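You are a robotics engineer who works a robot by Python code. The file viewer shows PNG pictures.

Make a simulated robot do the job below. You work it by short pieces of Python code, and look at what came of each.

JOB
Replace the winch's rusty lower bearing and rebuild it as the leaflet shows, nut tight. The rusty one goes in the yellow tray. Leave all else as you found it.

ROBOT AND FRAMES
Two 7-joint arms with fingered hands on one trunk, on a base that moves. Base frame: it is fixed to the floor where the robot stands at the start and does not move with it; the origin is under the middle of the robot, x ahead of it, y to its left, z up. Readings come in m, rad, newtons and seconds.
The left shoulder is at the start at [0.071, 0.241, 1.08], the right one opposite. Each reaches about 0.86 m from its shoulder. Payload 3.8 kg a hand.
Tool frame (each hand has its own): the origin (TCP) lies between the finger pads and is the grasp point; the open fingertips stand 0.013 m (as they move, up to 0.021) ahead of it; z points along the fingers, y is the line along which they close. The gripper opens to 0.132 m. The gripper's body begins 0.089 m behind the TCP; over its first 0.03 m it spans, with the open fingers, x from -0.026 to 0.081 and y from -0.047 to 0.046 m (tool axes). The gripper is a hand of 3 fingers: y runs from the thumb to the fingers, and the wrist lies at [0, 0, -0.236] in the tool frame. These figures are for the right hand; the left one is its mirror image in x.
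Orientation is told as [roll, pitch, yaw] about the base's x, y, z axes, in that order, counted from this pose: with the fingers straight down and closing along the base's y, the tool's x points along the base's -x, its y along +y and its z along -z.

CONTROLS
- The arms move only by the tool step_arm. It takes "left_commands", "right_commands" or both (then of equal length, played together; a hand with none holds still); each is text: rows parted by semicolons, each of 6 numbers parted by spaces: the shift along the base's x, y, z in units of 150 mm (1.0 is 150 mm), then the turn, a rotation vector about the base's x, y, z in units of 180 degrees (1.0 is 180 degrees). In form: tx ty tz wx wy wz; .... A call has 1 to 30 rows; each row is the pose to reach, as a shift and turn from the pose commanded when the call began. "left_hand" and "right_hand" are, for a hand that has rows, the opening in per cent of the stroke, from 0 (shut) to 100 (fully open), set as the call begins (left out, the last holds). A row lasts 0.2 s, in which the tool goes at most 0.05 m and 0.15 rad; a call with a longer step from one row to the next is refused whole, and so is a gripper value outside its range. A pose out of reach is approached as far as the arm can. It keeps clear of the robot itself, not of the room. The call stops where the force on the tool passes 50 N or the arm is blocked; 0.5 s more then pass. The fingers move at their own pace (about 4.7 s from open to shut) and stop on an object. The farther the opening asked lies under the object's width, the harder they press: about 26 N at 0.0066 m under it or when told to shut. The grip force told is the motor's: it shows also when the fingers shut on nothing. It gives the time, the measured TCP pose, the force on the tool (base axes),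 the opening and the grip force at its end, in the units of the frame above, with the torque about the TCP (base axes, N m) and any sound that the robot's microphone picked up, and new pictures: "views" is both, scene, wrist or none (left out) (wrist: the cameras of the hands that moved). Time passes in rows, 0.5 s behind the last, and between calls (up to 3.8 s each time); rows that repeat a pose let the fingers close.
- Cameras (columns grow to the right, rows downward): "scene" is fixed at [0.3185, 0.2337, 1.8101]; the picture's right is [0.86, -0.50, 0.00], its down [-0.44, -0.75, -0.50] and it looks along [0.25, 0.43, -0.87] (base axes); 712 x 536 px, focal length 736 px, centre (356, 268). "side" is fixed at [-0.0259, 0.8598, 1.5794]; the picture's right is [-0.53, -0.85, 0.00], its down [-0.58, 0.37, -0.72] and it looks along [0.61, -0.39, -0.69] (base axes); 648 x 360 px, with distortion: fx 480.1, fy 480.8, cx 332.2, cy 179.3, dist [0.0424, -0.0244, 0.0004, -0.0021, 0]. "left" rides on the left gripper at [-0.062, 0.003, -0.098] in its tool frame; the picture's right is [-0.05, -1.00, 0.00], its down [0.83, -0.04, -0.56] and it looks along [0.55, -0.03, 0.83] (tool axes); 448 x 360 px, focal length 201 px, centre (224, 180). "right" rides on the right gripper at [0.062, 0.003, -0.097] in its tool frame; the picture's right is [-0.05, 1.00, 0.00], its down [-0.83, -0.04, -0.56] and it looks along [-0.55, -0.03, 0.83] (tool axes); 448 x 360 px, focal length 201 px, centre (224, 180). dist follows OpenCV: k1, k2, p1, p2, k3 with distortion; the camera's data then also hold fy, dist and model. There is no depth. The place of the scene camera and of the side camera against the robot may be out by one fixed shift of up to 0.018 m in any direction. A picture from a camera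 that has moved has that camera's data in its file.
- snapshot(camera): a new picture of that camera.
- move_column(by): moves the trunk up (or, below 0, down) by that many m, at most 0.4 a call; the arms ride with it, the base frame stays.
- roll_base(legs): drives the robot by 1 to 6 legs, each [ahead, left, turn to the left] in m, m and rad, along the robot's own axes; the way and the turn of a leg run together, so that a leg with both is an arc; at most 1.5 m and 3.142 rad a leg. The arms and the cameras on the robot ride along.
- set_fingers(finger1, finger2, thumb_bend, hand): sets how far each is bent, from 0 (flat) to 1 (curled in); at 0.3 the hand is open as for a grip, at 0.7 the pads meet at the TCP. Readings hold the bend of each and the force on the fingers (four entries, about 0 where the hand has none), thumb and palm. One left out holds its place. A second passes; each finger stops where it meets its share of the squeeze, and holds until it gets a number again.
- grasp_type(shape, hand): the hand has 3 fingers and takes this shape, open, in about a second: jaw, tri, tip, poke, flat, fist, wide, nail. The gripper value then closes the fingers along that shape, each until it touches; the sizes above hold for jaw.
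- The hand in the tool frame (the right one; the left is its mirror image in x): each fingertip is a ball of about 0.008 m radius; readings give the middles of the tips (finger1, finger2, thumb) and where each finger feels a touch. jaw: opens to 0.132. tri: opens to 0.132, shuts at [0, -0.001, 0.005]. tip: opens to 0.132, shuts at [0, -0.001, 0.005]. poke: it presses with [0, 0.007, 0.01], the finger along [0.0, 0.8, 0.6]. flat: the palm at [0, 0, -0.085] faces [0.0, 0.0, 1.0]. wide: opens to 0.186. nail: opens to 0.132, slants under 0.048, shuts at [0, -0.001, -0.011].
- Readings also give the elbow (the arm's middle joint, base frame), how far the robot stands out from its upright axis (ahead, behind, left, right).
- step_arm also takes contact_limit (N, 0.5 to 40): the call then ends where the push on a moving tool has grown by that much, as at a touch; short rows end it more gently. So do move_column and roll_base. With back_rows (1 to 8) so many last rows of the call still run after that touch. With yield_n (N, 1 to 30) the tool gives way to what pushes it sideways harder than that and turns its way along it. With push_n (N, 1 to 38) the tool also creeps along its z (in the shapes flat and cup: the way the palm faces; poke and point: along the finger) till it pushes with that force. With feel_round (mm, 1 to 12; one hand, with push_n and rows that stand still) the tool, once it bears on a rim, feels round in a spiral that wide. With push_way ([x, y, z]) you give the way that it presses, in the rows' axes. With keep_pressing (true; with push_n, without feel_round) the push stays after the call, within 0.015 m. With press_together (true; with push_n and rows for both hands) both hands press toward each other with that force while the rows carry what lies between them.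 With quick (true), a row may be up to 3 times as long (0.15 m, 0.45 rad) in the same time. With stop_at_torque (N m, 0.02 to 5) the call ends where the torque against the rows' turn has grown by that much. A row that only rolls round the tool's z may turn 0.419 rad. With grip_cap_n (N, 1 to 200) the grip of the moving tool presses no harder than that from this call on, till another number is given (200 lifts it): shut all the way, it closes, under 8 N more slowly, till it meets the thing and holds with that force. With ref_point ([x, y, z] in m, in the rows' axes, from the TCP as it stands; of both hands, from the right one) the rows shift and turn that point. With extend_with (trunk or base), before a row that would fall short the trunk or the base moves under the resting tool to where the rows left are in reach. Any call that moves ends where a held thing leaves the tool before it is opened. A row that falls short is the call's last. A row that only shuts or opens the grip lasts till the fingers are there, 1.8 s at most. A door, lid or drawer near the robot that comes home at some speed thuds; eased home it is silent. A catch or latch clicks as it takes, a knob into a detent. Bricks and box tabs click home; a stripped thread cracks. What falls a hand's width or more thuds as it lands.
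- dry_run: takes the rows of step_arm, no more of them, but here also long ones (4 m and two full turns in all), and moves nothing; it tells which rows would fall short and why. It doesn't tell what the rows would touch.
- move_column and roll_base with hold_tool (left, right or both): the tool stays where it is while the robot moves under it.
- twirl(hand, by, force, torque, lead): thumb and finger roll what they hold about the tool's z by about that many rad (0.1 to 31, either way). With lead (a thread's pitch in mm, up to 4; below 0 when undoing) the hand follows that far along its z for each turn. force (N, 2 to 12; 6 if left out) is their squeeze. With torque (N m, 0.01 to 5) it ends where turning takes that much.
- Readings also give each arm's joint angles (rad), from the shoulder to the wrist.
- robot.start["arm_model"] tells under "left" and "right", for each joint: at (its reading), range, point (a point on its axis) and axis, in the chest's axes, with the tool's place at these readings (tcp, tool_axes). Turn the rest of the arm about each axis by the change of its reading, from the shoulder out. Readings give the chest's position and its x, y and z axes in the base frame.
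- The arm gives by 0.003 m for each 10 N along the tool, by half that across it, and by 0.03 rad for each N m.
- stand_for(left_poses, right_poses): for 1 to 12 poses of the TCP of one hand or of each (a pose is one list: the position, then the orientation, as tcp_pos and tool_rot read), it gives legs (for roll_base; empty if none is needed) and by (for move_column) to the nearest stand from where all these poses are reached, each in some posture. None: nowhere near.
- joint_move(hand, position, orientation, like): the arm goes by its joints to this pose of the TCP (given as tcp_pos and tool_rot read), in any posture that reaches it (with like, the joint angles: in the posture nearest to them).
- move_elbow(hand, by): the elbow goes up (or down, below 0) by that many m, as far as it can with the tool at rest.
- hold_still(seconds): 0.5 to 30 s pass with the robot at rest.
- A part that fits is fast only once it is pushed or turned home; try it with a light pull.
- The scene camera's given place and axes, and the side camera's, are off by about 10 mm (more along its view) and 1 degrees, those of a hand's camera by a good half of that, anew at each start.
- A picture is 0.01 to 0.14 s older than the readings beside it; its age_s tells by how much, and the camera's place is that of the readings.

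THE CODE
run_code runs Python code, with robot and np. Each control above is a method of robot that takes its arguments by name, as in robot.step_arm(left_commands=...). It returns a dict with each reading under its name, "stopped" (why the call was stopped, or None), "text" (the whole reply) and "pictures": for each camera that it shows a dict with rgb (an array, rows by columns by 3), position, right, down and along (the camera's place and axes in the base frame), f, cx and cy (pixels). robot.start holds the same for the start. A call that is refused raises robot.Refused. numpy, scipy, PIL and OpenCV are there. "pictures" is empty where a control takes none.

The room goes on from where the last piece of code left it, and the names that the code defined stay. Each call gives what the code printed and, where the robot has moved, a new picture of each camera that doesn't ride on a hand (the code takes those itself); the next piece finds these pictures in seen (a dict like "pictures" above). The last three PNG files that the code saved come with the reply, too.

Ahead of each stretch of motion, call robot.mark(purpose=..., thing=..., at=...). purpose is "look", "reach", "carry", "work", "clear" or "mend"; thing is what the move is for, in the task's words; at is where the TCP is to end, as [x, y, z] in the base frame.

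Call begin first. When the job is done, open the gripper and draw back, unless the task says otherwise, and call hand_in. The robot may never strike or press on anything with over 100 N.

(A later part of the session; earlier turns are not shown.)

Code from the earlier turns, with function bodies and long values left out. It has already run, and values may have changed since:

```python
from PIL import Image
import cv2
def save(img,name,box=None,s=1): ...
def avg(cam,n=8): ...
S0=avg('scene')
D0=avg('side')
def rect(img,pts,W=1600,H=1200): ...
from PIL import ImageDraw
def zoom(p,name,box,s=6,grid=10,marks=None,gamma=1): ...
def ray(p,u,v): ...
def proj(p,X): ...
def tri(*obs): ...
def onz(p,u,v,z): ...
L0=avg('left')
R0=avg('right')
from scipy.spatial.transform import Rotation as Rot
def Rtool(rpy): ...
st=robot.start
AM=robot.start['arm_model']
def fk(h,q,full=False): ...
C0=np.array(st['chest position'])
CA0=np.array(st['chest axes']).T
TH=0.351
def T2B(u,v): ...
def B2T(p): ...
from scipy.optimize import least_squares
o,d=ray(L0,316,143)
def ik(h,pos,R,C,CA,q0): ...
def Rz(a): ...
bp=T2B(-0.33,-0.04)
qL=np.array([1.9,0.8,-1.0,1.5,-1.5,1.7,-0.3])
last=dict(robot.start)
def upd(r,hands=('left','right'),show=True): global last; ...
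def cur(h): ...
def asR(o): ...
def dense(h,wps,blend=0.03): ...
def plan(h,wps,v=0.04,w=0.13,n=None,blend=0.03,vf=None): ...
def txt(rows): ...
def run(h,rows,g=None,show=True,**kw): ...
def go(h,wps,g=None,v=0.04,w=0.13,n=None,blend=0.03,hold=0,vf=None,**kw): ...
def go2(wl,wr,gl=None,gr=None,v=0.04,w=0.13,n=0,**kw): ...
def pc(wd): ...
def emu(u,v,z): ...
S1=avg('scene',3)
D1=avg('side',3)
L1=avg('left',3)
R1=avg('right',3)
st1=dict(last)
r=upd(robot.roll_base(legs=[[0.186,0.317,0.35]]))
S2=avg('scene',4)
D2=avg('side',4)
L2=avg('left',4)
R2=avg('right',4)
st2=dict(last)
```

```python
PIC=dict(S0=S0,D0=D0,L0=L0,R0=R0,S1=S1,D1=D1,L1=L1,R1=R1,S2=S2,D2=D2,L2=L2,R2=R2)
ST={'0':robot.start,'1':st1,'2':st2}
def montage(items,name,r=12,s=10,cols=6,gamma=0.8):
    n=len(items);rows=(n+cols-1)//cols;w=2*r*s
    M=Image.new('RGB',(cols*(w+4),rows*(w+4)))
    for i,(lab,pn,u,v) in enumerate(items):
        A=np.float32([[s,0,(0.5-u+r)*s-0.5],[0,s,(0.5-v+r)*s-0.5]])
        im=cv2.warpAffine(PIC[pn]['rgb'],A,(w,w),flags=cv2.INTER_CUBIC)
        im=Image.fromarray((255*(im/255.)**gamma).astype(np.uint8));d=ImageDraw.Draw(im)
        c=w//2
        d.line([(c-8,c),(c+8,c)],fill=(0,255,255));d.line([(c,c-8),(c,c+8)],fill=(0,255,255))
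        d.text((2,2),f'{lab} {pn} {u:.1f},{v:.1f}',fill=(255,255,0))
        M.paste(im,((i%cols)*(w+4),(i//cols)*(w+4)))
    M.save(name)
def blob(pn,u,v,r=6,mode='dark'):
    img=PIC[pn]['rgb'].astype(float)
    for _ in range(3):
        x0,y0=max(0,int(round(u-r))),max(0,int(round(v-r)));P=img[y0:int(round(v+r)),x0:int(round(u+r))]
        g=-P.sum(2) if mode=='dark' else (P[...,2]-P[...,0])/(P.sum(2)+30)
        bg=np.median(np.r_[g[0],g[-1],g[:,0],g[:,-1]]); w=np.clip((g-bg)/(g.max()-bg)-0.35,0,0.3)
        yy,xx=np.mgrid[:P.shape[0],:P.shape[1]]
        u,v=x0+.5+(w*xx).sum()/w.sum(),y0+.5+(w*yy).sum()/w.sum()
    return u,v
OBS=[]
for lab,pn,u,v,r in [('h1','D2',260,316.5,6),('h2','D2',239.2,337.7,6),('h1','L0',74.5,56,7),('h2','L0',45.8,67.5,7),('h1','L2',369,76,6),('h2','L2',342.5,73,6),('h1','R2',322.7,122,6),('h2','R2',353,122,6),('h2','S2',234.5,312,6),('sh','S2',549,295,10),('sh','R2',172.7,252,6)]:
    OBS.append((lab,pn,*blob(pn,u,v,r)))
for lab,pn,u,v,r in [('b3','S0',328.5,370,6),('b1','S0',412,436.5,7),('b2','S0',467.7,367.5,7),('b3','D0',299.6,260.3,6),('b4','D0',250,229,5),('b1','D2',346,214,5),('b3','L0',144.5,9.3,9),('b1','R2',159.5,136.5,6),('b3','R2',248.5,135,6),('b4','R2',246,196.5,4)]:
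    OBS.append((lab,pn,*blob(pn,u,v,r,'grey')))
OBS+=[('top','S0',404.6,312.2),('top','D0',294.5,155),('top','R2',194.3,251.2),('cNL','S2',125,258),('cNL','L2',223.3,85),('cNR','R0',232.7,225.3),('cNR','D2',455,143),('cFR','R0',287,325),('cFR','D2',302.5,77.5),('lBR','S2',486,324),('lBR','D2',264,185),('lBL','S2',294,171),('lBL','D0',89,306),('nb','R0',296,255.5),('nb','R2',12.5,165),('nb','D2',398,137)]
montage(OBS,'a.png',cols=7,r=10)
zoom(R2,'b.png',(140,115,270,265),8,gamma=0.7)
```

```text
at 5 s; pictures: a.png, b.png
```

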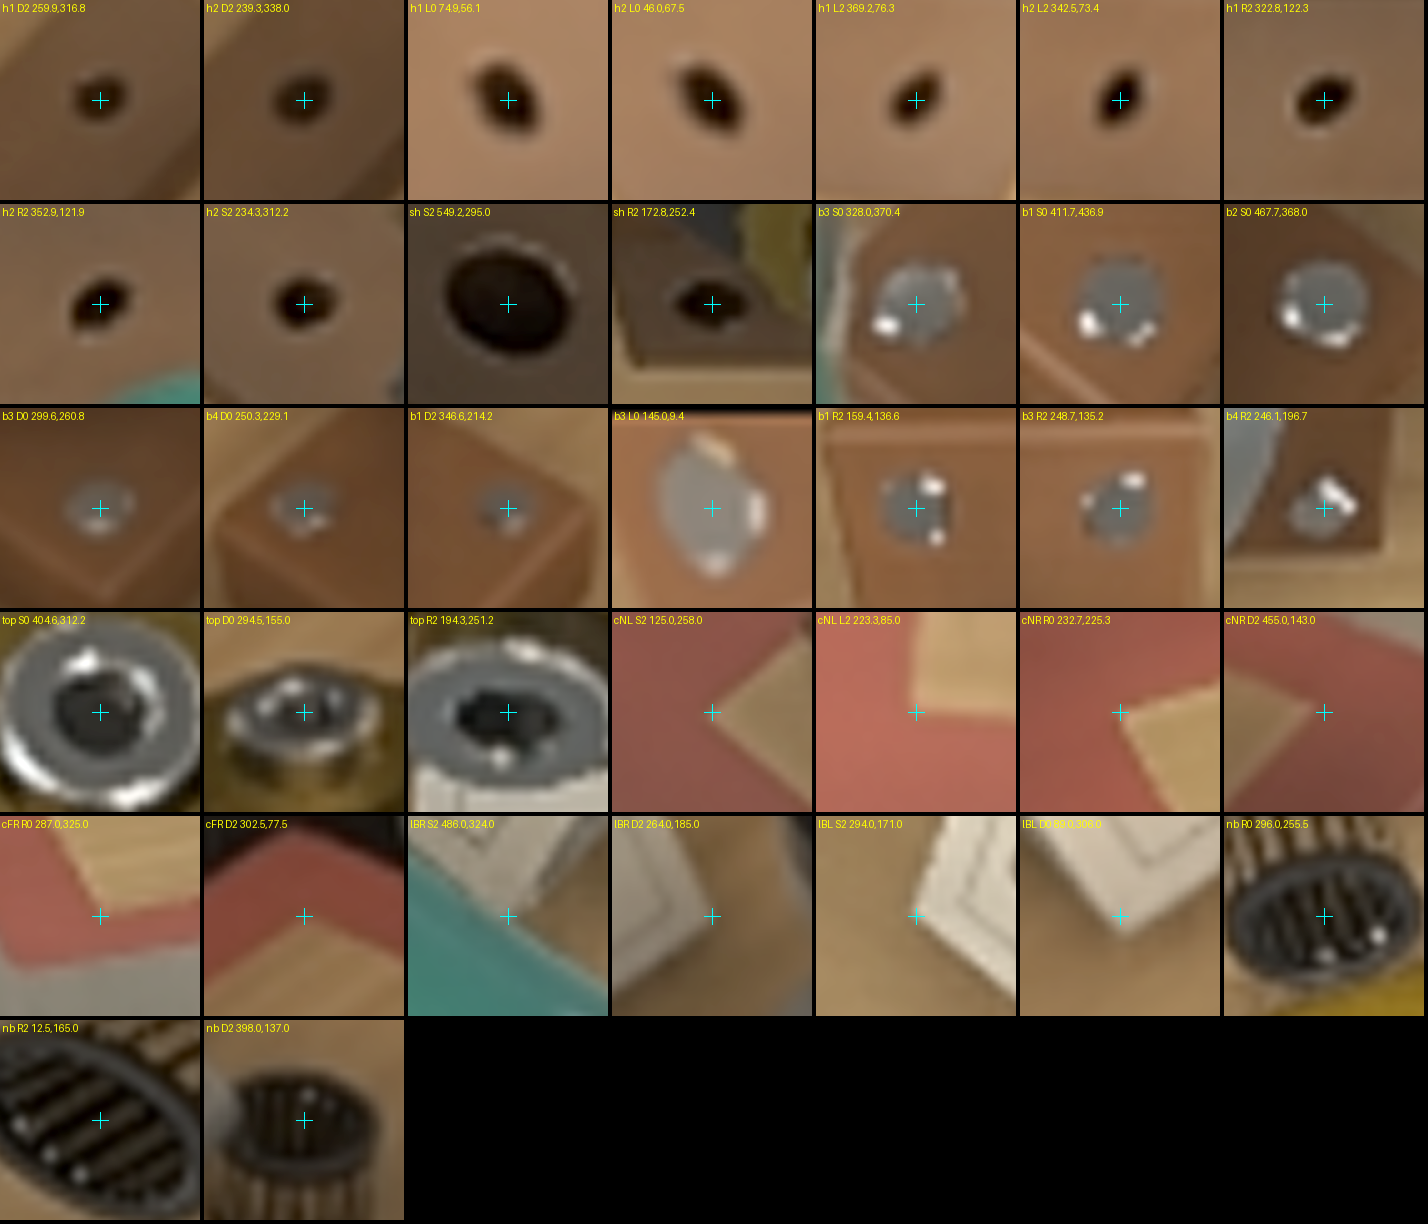

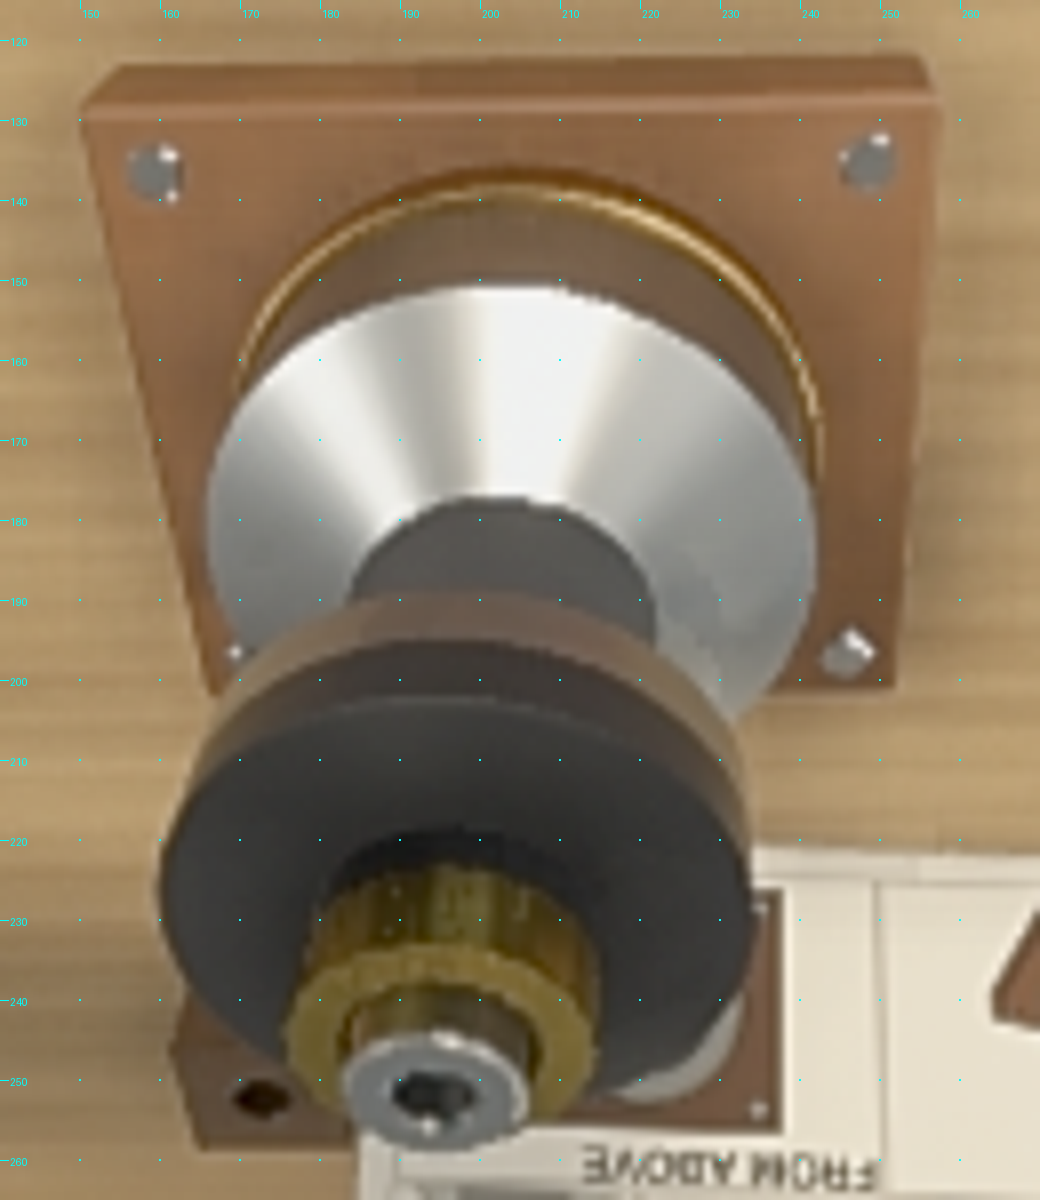

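```python
fix={('top','R2'):(194.3,252.1),('top','D0'):(294.3,154.8),('cNL','L2'):(222.8,84.7),('cNR','D2'):(453.8,142.6),('cFR','D2'):(303,77.5),('lBR','S2'):(486.5,324.3),('lBL','D0'):(89.3,308.2),('nb','R2'):(12.7,165.8),('nb','D2'):(397.7,137.3),('nb','R0'):(296,255.8)}
OBS=[(l,p,*fix.get((l,p),(u,v))) for l,p,u,v in OBS]
CAL={k:np.zeros(6) for k in 'SDLR'}
def corr(p,c):
    if isinstance(c,str): c=CAL[c]
    Rm=np.array([p['right'],p['down'],p['along']]).T
    R2_=Rm@Rot.from_rotvec(c[3:]).as_matrix()
    q=dict(p);q['position']=np.array(p['position'])+Rm@c[:3];q['right'],q['down'],q['along']=R2_.T
    return q
def cp(pn): return corr(PIC[pn],pn[0])
EXTRA=[]
def bundle(show=True):
    labs=sorted({o[0] for o in OBS}); X0=[]
    for l in labs:
        ob=[(cp(p),u,v) for ll,p,u,v in OBS if ll==l]
        X0.append(tri(*ob)[0] if len(ob)>1 else onz(*ob[0],0.81))
    def unpack(x): return {k:x[6*i:6*i+6] for i,k in enumerate('SDLR')},{l:x[24+3*i:27+3*i] for i,l in enumerate(labs)}
    def f(x):
        c,X=unpack(x);r=[];cache={}
        for l,p,u,v in OBS:
            if p not in cache: cache[p]=corr(PIC[p],c[p[0]])
            r+=list((proj(cache[p],X[l])[0]-[u,v])/0.4)
        for k in 'SD': r+=list(c[k][:3]/0.013)+list(c[k][3:]/0.012)
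        for k in 'LR': r+=list(c[k][:3]/0.004)+list(c[k][3:]/0.007)
        b=np.array([X['b1'],X['b2'],X['b4'],X['b3']]);m=b.mean(0)
        r+=list((b[:,2]-m[2])/0.0002)+list((X['top'][:2]-m[:2])/0.0004)
        for i in range(3): r+=list((Rz(np.pi/2)@(b[i]-m)-(b[i+1]-m))[:2]/0.0003)
        r+=[(X['h1'][2]-X['h2'][2])/0.0002,(X['cNL'][2]-X['cNR'][2])/0.0002,(X['cFR'][2]-X['cNR'][2])/0.0002,(X['lBL'][2]-X['lBR'][2])/0.0005]
        for e in EXTRA: r+=list(e(c,X))
        return np.array(r)
    s=least_squares(f,np.r_[np.concatenate([CAL[k] for k in 'SDLR']),np.ravel(X0)],x_scale=0.01,loss='soft_l1',f_scale=2)
    c,X=unpack(s.x);sd=np.sqrt(np.diag(np.linalg.inv(s.jac.T@s.jac)));cs,Xs=unpack(sd)
    CAL.update(c)
    if show:
        for k in c: print(k,c[k],cs[k])
        for l in X: print(l,X[l],Xs[l])
        print([(o[0],o[1],(0.4*s.fun[2*i:2*i+2]).round(1)) for i,o in enumerate(OBS) if np.abs(0.4*s.fun[2*i:2*i+2]).max()>0.6], 'rms',0.4*s.fun[:2*len(OBS)].std())
    return X
LM=bundle()
def tipsW(s,h): return np.array(s[h+'_tcp_pos'])+np.array(s[h+'_fingertips'])@Rtool(s[h+'_tool_rot']).T
it=[]
for pn,h in [('S0','left'),('D0','left'),('D0','right'),('S2','left'),('S2','right'),('D2','right'),('D2','left')]:
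    for i,uv in enumerate(proj(cp(pn),tipsW(ST[pn[1]],h))):
        it.append((h[0]+str(i),pn,*uv))
montage(it,'a.png',r=14,s=7,cols=6)
it=[]
for pn,h in [('L2','left'),('R2','right')]:
    for i,uv in enumerate(proj(cp(pn),tipsW(ST[pn[1]],h))):
        it.append((h[0]+str(i),pn,*uv))
montage(it,'b.png',r=30,s=7,cols=3)
```

```text
S [ 0.0051  0.0031  0.0008  0.0035 -0.0049  0.0056] [0.0046 0.0047 0.0055 0.0037 0.0038 0.0033]
D [0.0068 0.0019 0.0164 0.0039 0.0071 0.0065] [0.0044 0.0042 0.0048 0.0034 0.0043 0.003 ]
L [-0.0019  0.0039 -0.0006 -0.0029 -0.0008 -0.0005] [0.0029 0.0035 0.0029 0.0064 0.0037 0.0038]
R [ 0.0003  0.0014  0.0024  0.0012 -0.0088 -0.0018] [0.0027 0.0028 0.0032 0.003  0.0035 0.0026]
b1 [0.5304 0.4565 0.8256] [0.0036 0.003  0.0035]
b2 [0.6627 0.5073 0.8254] [0.0041 0.0033 0.0035]
b3 [0.482  0.5944 0.8255] [0.0033 0.0028 0.0035]
b4 [0.6143 0.6398 0.8253] [0.0039 0.0033 0.0035]
cFR [1.0859 0.2381 0.7963] [0.006  0.0046 0.0035]
cNL [0.3022 0.9414 0.7963] [0.0032 0.0029 0.0035]
cNR [0.6101 0.073  0.7963] [0.0042 0.0034 0.0035]
h1 [0.4261 0.71   0.8093] [0.0032 0.003  0.0034]
h2 [0.4095 0.7573 0.8093] [0.0032 0.003  0.0034]
lBL [0.6161 0.9556 0.7987] [0.0042 0.0042 0.0039]
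lBR [0.7307 0.5497 0.7988] [0.0045 0.0034 0.0039]
nb [0.6785 0.2027 0.8233] [0.004  0.0034 0.0034]
sh [0.8282 0.5326 0.8276] [0.0052 0.0037 0.0043]
top [0.572  0.549  1.0031] [0.0036 0.003  0.0031]
[('b3', 'S0', array([0.2, 1.8])), ('b1', 'S0', array([-2.8,  0.1])), ('b2', 'S0', array([ 0.1, -6.8])), ('b3', 'D0', array([ 1.3, -0.4])), ('b4', 'D0', array([-1.4, -3.1])), ('b1', 'D2', array([0., 1.])), ('b1', 'R2', array([ 1.2, -0.6])), ('b3', 'R2', array([-1. , -0.3])), ('b4', 'R2', array([-2.2,  3.2])), ('top', 'D0', array([-0.9,  0.2]))] rms 1.1139233588355903
at 5 s; pictures: a.png, b.png
```

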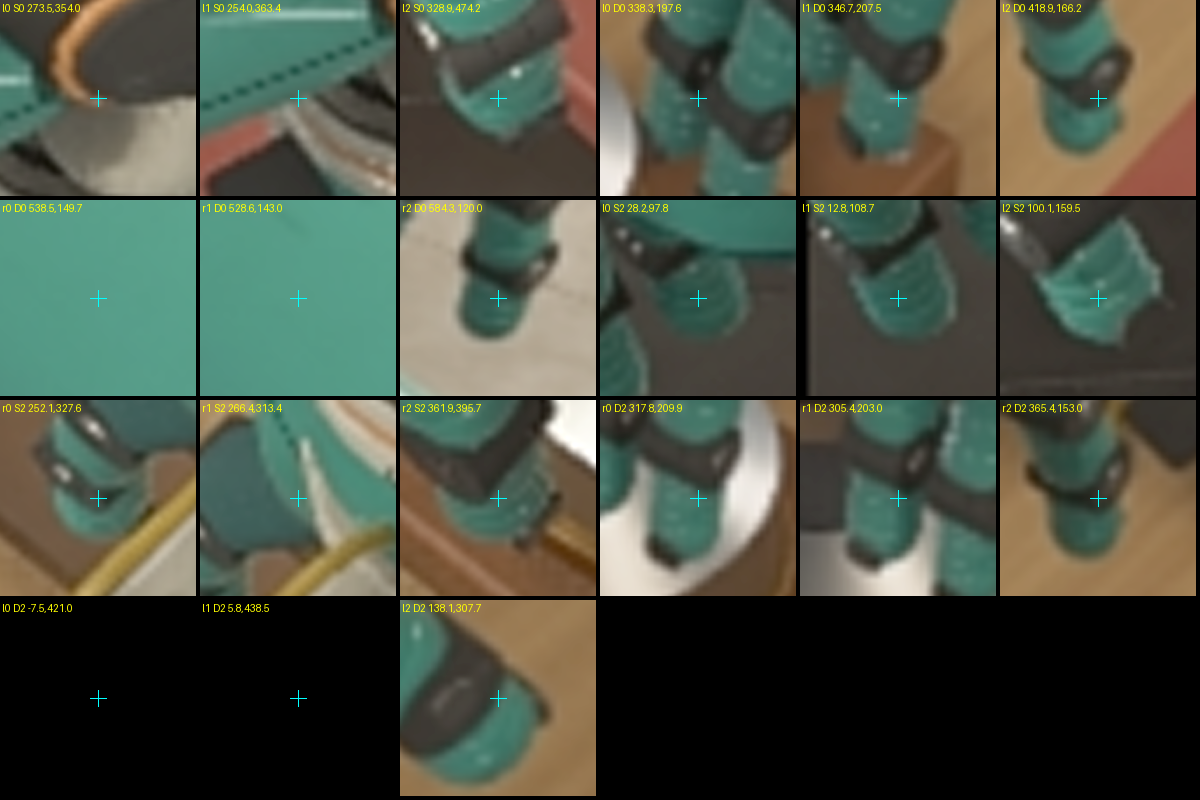

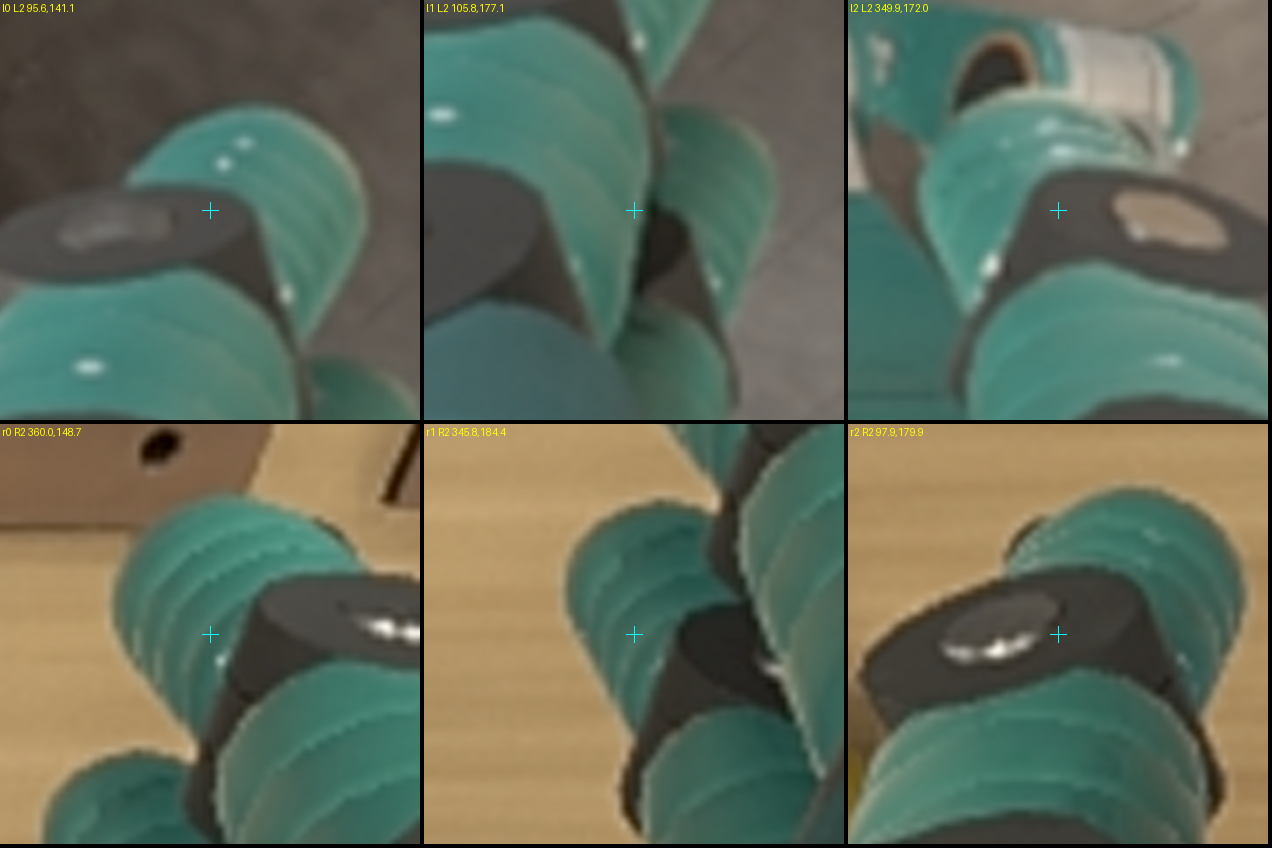

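```python
from scipy.ndimage import map_coordinates, gaussian_filter1d
def samp(img,uv):
    uv=np.array(uv); return np.stack([map_coordinates(img[...,k].astype(float),[uv[...,1]-.5,uv[...,0]-.5],order=1,mode='nearest') for k in range(3)],-1)
def edge(pn,p,n,rng=3):
    t=np.arange(-rng-1,rng+1.01,0.1); s=np.sqrt(samp(PIC[pn]['rgb'],np.array(p)+t[:,None]*np.array(n)))
    g=np.linalg.norm(gaussian_filter1d(s,5,axis=0,order=1),axis=1); g[np.abs(t)>rng]=0
    i=g.argmax(); return np.array(p)+t[i]*np.array(n),g[i]
TIPS=[]
nomL=np.array([[-.012,.0738,.0049],[.012,.0738,.0049],[0,-.0752,.0038]]);nomR=nomL*[-1,1,1]
def tile(c,pts): return [np.array(c)+(np.array(p)-210)/7 for p in pts]
man={('L2',0):((95.6,141.1),(249,205),[(200,116),(250,105),(300,116),(340,148),(362,190),(365,225)]),
('L2',1):((105.8,177.1),(255,195),[(265,105),(300,117),(330,140),(348,170),(350,205)]),
('L2',2):((349.9,172.0),(180,185),[(73,200),(75,165),(92,132),(125,103),(165,88)]),
('R2',0):((360,148.7),(230,175),[(115,195),(118,150),(140,112),(180,82),(225,72),(262,77)]),
('R2',1):((345.8,184.4),(235,165),[(143,175),(147,138),(168,104),(200,85),(240,77)]),
('R2',2):((97.9,179.9),(285,165),[(240,78),(285,63),(330,72),(370,105),(393,150),(394,185)])}
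for (pn,i),(c,cc,pts) in man.items():
    h='left' if pn[0]=='L' else 'right'
    Xw=np.array(st2[h+'_tcp_pos'])+Rtool(st2[h+'_tool_rot'])@(nomL if h=='left' else nomR)[i]
    for p,q in zip(tile(c,pts),pts):
        n=np.array(q,float)-cc;n/=np.linalg.norm(n)
        TIPS.append((pn,edge(pn,p,n,1.2)[0],Xw))
def tipres(c,X):
    cc={pn:corr(PIC[pn],c[pn[0]]) for pn in ['L2','R2']};r=[]
    for pn,uv,Xw in TIPS:
        o,d=ray(cc[pn],*uv); r.append(np.linalg.norm(np.cross(Xw-o,d)))
    r=np.array(r); tipres.r=r
    return np.r_[(r-r.mean())/0.0006,(r.mean()-0.008)/0.0003]
EXTRA=[tipres]
def bundle(show=True):
    labs=sorted({o[0] for o in OBS}); X0=[]
    for l in labs:
        ob=[(cp(p),u,v) for ll,p,u,v in OBS if ll==l]
        X0.append(tri(*ob)[0] if len(ob)>1 else onz(*ob[0],0.82))
    def unpack(x): return {k:x[6*i:6*i+6] for i,k in enumerate('SDLR')},{l:x[24+3*i:27+3*i] for i,l in enumerate(labs)}
    def f(x):
        c,X=unpack(x);r=[];cache={}
        for l,p,u,v in OBS:
            if p not in cache: cache[p]=corr(PIC[p],c[p[0]])
            r+=list((proj(cache[p],X[l])[0]-[u,v])/0.4)
        for k in 'SD': r+=list(c[k][:3]/0.013)+list(c[k][3:]/0.012)
        for k in 'LR': r+=list(c[k][:3]/0.004)+list(c[k][3:]/0.007)
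        b=np.array([X['b1'],X['b2'],X['b4'],X['b3']]);m=b.mean(0)
        r+=list((b[:,2]-m[2])/0.0002)+list((X['top'][:2]-m[:2])/0.0005)
        r+=list((b[0]+b[2]-b[1]-b[3])[:2]/0.0003)+[(np.linalg.norm(b[0]-b[2])-np.linalg.norm(b[1]-b[3]))/0.0003]
        r+=[(X['h1'][2]-X['h2'][2])/0.0002,(X['cNL'][2]-X['cNR'][2])/0.0002,(X['cFR'][2]-X['cNR'][2])/0.0002,(X['lBL'][2]-X['lBR'][2])/0.0005]
        for e in EXTRA: r+=list(e(c,X))
        return np.array(r)
    s=least_squares(f,np.r_[np.concatenate([CAL[k] for k in 'SDLR']),np.ravel(X0)],x_scale=0.01,loss='soft_l1',f_scale=2)
    c,X=unpack(s.x);sd=np.sqrt(np.diag(np.linalg.inv(s.jac.T@s.jac)));cs,Xs=unpack(sd)
    CAL.update(c)
    if show:
        for k in c: print(k,c[k],cs[k])
        for l in X: print(l,X[l],Xs[l])
        print([(o[0],o[1],(0.4*s.fun[2*i:2*i+2]).round(1)) for i,o in enumerate(OBS) if np.abs(0.4*s.fun[2*i:2*i+2]).max()>0.6], 'rms',0.4*s.fun[:2*len(OBS)].std())
    return X
LM=bundle(); print(tipres.r*1000)
def circ(c,z,r,n=72,a0=0,a1=2*np.pi):
    a=np.linspace(a0,a1,n); return np.c_[c[0]+r*np.cos(a),c[1]+r*np.sin(a),np.full(n,z)]
def fitcirc(obs,c=None,z0=0.9,c0=None,z=None,r=None):
    def un(x): return (c if c is not None else x[2:4]),(x[0] if z is None else z),(x[1] if r is None else r)
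    def f(x):
        cc,zz,rr=un(x)
        return [np.linalg.norm(onz(cp(p),u,v,zz)[:2]-cc[:2])-rr for p,u,v in obs]
    s=least_squares(f,np.r_[z0,0.03,(c if c is not None else c0)[:2]],x_scale=0.01)
    cc,zz,rr=un(s.x)
    return dict(c=np.round(cc[:2],4),z=round(float(zz),4),r=round(float(rr),4),rms=round(float(np.std(s.fun)),4))
W=LM['top'][:2]
rr=lambda pts:[('R2',140+x/8,115+y/8) for x,y in pts]
ss=lambda pts:[('S0',310+x/7,280+y/7) for x,y in pts]
dd=lambda pts:[('D0',215+x/6,135+y/6) for x,y in pts]
print('cap top',fitcirc(rr([(160,890),(460,697),(755,895),(220,1020),(690,1025),(250,755),(690,770)])+ss([(655,76),(400,310),(911,310),(655,540)])+dd([(333,200),(630,195),(480,302)]),W))
print('cap bottom',fitcirc(rr([(470,640),(300,680),(630,675)])+ss([(655,567)])+dd([(480,330)]),W,r=0.045))
print('flange bottom',fitcirc(rr([(470,591),(300,633),(640,625)])+ss([(650,596)])+dd([(480,358)]),W,r=0.045))
print('nut top',fitcirc(rr([(285,1040),(440,945),(598,1050)])+ss([(534,245),(788,245),(660,131),(660,360)]),W))
print('nut bottom',fitcirc(rr([(450,865),(360,885),(540,885)])+dd([(478,222)]),W,r=0.0215))
print('spindle',fitcirc(rr([(343,1095),(528,1100),(435,1152)])+ss([(588,225),(737,225),(662,157)]),W))
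print('skirt top',fitcirc(rr([(207,530),(817,555),(510,285)])+ss([(307,530),(948,540),(630,827)])+dd([(308,425),(688,420),(500,558)]),W))
print('waist bottom',fitcirc(rr([(500,495),(352,595),(654,600)])+dd([(495,437),(405,390),(585,385)])+ss([(640,623)]),W))
print('skirt bottom',fitcirc(rr([(520,200)])+dd([(500,634)])+ss([(630,900)]),W,r=0.0625))
```

```text
S [ 0.0021  0.0065 -0.0072  0.007   0.0003  0.0062] [0.0035 0.0033 0.0033 0.0033 0.0033 0.0023]
D [ 0.0126 -0.0076  0.0139  0.0003  0.0042  0.0077] [0.0032 0.003  0.0025 0.0031 0.0034 0.0023]
L [-0.0036  0.0054 -0.0064 -0.0063  0.0068  0.0067] [0.0005 0.0006 0.0006 0.0037 0.0018 0.0018]
R [-0.0054  0.0057 -0.002   0.0042 -0.0045 -0.002 ] [0.0005 0.0005 0.0006 0.0027 0.0027 0.0016]
b1 [0.5342 0.4507 0.8304] [0.001  0.0007 0.0013]
b2 [0.6576 0.4947 0.8304] [0.0014 0.0009 0.0013]
b3 [0.4835 0.593  0.8304] [0.0009 0.0006 0.0013]
b4 [0.6067 0.6371 0.8304] [0.0013 0.0008 0.0013]
cFR [1.0868 0.2355 0.8002] [0.0034 0.0022 0.0015]
cNL [0.3037 0.9392 0.8002] [0.0012 0.0009 0.0015]
cNR [0.6114 0.0692 0.8002] [0.0017 0.0012 0.0015]
h1 [0.4275 0.7065 0.815 ] [0.0009 0.0008 0.0008]
h2 [0.4108 0.7538 0.815 ] [0.0009 0.0009 0.0008]
lBL [0.6187 0.953  0.8032] [0.0018 0.0018 0.0019]
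lBR [0.7325 0.5458 0.8033] [0.0018 0.0011 0.0019]
nb [0.6802 0.1995 0.8276] [0.0012 0.0012 0.0012]
sh [0.8313 0.529  0.8305] [0.0026 0.0014 0.0027]
top [0.5705 0.5439 1.0112] [0.0011 0.0006 0.001 ]
[] rms 0.10545524523728322
[7.5617 8.0416 8.3963 8.5033 8.4839 8.5466 8.4106 7.5356 7.4666 7.4608 8.1533 8.3677 7.9451 8.0256 8.3315 8.7615 8.2592 7.9617 7.9915 7.6846 7.5733
 6.9104 7.9173 8.0912 8.1951 8.0823 8.2452 8.5916 8.8296 8.4028 8.2913 7.8988 8.1764]
cap top {'c': array([0.5705, 0.5439]), 'z': 0.9793, 'r': 0.0457, 'rms': 0.0011}
cap bottom {'c': array([0.5705, 0.5439]), 'z': 0.8795, 'r': 0.045, 'rms': 0.0168}
flange bottom {'c': array([0.5705, 0.5439]), 'z': 0.8657, 'r': 0.045, 'rms': 0.0172}
nut top {'c': array([0.5705, 0.5439]), 'z': 1.0038, 'r': 0.0223, 'rms': 0.0002}
nut bottom {'c': array([0.5705, 0.5439]), 'z': 0.9883, 'r': 0.0215, 'rms': 0.0005}
spindle {'c': array([0.5705, 0.5439]), 'z': 1.0109, 'r': 0.013, 'rms': 0.0003}
skirt top {'c': array([0.5705, 0.5439]), 'z': 0.8825, 'r': 0.0625, 'rms': 0.0002}
waist bottom {'c': array([0.5705, 0.5439]), 'z': 0.9034, 'r': 0.0299, 'rms': 0.0003}
skirt bottom {'c': array([0.5705, 0.5439]), 'z': 0.8441, 'r': 0.0625, 'rms': 0.001}
at 5 s; pictures: none, as the robot has not moved
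```

```python
print('cap bottom',fitcirc(rr([(470,640),(300,680),(630,675)])+ss([(655,567)])+dd([(480,330)]),W,r=0.046,z0=.97))
print('flange bottom',fitcirc(rr([(470,591),(300,633),(640,625)])+ss([(650,596)])+dd([(480,358)]),W,r=0.046,z0=.96))
prof=[(1.011,.013),(1.004,.022),(.988,.022),(.981,.046),(.967,.046),(.956,.046),(.903,.03),(.8825,.0625),(.843,.0625)]
def over(pn,name,box,prof,c=None,s=8,gamma=.6,n=48):
    pts=np.vstack([circ(W if c is None else c,z,r,n) for z,r in prof])
    zoom(PIC[pn],name,box,s,marks=proj(cp(pn),pts),gamma=gamma)
over('R2','a.png',(140,130,270,265),prof);over('S0','b.png',(340,280,460,420),prof);over('D0','c.png',(255,140,340,250),prof,s=10)
for h in ['left','right']: print(h,B2T(cur(h)[0]))
print(robot.dry_run(left_commands=txt(plan('left',[(np.r_[W,1.05],1.9)])))['text'])
```

```text
cap bottom {'c': array([0.5705, 0.5439]), 'z': 0.9674, 'r': 0.046, 'rms': 0.001}
flange bottom {'c': array([0.5705, 0.5439]), 'z': 0.9549, 'r': 0.046, 'rms': 0.0011}
left [0.0428 0.4586]
right [0.0276 0.0377]
left hand would fall short: row 9, 10, 11, 12, 13, 14 (row 9: joint 2 at its end (1 is at the shoulder); short by 0.025 m and 0.07 rad; another posture of the arm reaches the last pose; with extend_with the robot looks for a place from which the rows are in reach)
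left fingertips at the last pose, as now bent (base frame): [[0.497, 0.531, 1.045], [0.505, 0.508, 1.045], [0.642, 0.568, 1.047]]
at 5 s; pictures: scene, side, a.png, b.png, c.png
```

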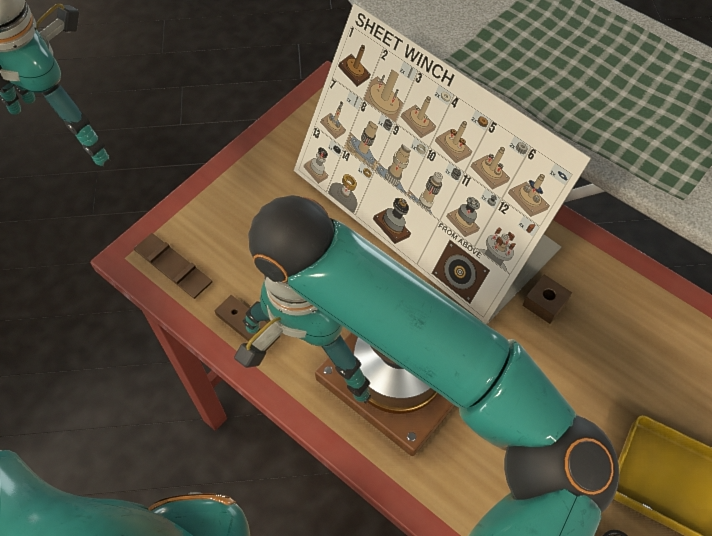

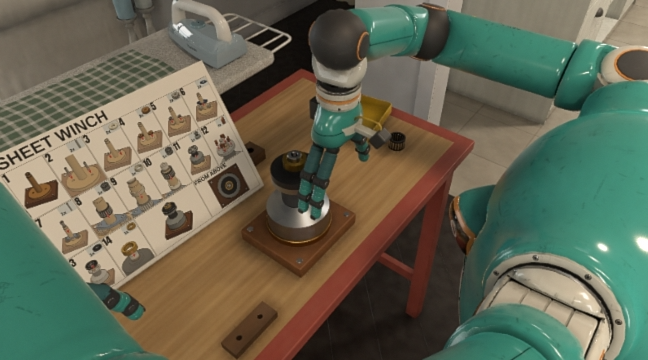

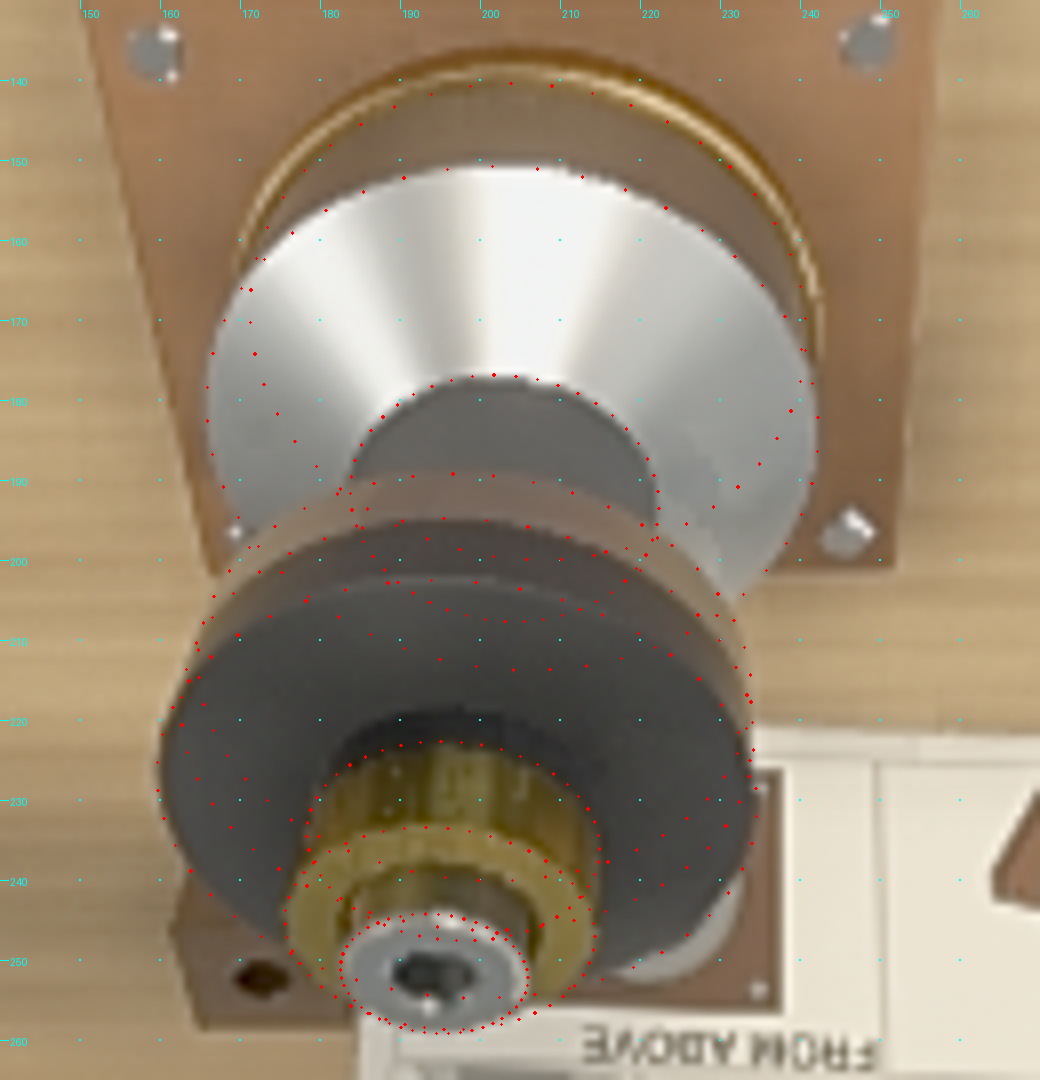

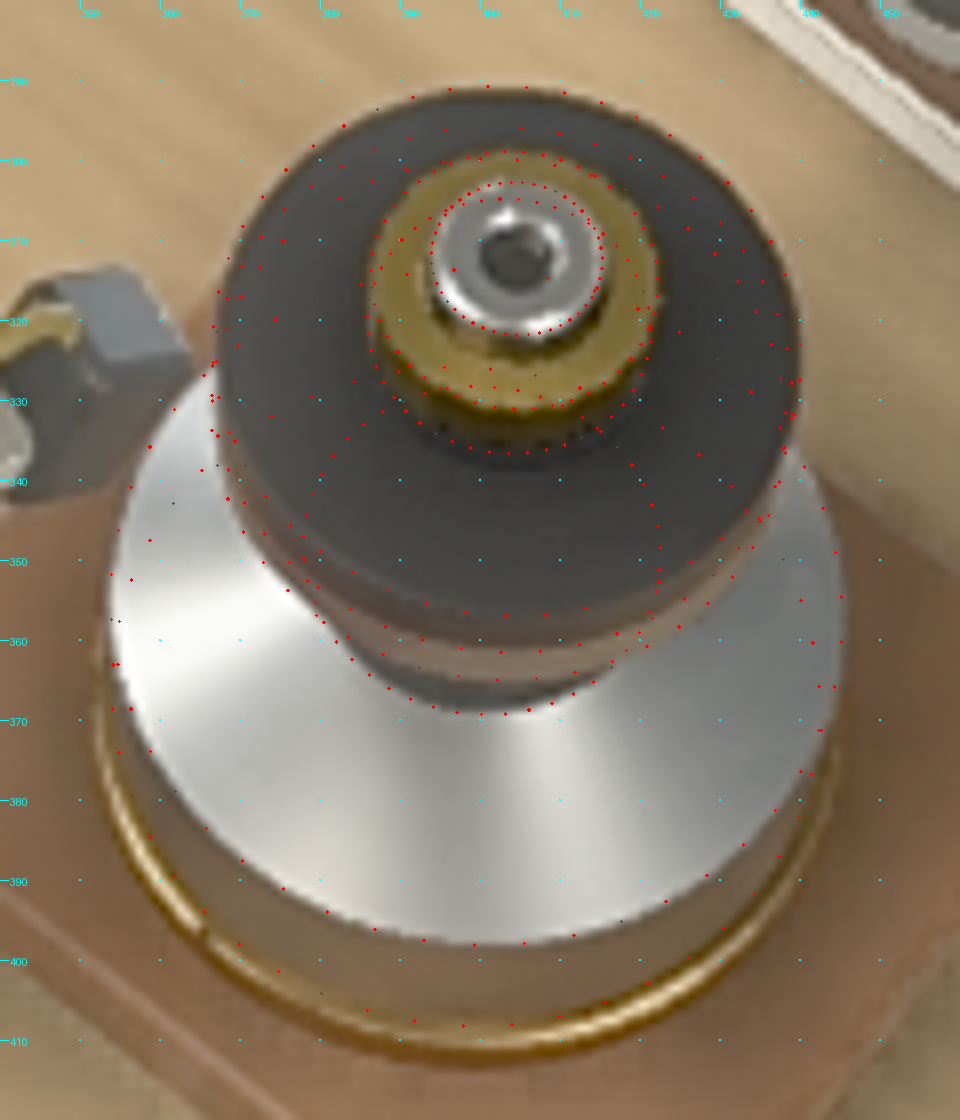

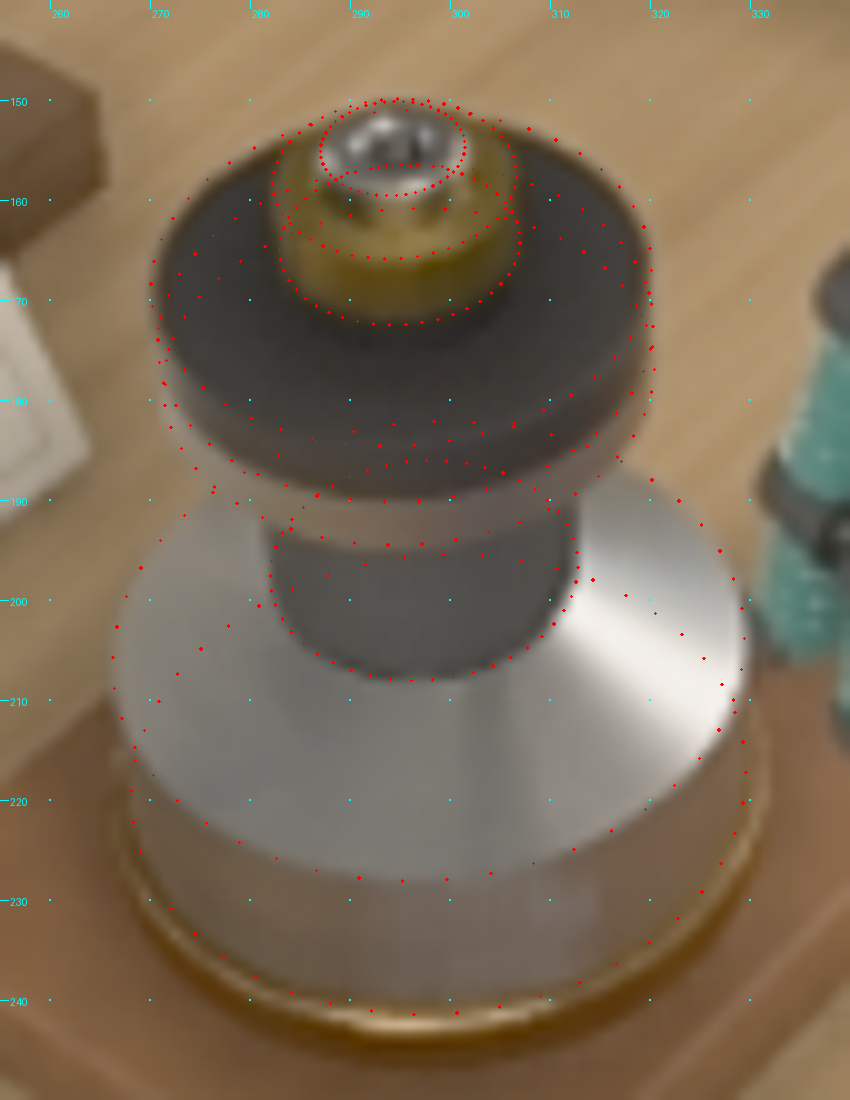

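```python
cnt=[2]
def shoot(cams='SDR',n=3):
    cnt[0]+=1;k=str(cnt[0]);ST[k]=dict(last)
    for c in cams: PIC[c+k]=avg(dict(S='scene',D='side',L='left',R='right')[c],n)
    print('pics',k);return k
Y0=-2.55
wps=[(np.r_[W,1.048],Y0+0.25,0.02),(np.r_[W,1.008],Y0)]
rows=plan('right',wps,v=0.02,w=0.145);print(len(rows))
t=robot.dry_run(right_commands=txt(rows))['text'];print(t)
if 'every row' in t:
    robot.mark(purpose='reach',thing='nut',at=[*W,1.008])
    run('right',rows,g=pc(0.062))
    k=shoot()
    over('R'+k,'a.png',(100,60,350,280),prof[:4],s=5)
    zoom(PIC['D'+k],'b.png',(240,80,360,220),8)
```

```text
23
every row is in reach
right fingertips at the last pose, as now bent (base frame): [[0.621, 0.49, 1.002], [0.601, 0.477, 1.002], [0.528, 0.607, 1.003]]
t 9.8 stopped: None
   right joints allow a turn about the tool's z of : [0.349, -5.585]
  right pos [0.568, 0.5469, 1.0063] rot [0.002, -0.001, -2.551] F [0.5, 0.3, 0.2] M [0.0, -0.01, -0.02] w 0.0616 g 0.0
     ff [0.0, 0.0, 0.1, 0.0, 0.0, 0.0] tips [[0.0126, 0.0394, 0.0047], [-0.0114, 0.0393, 0.0049], [0.0001, -0.0406, 0.0039]] q [1.96, 0.548, -1.304, 1.381, 1.738, -1.614, 2.615]
pics 3
at 10 s; pictures: scene, side, a.png, b.png
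```

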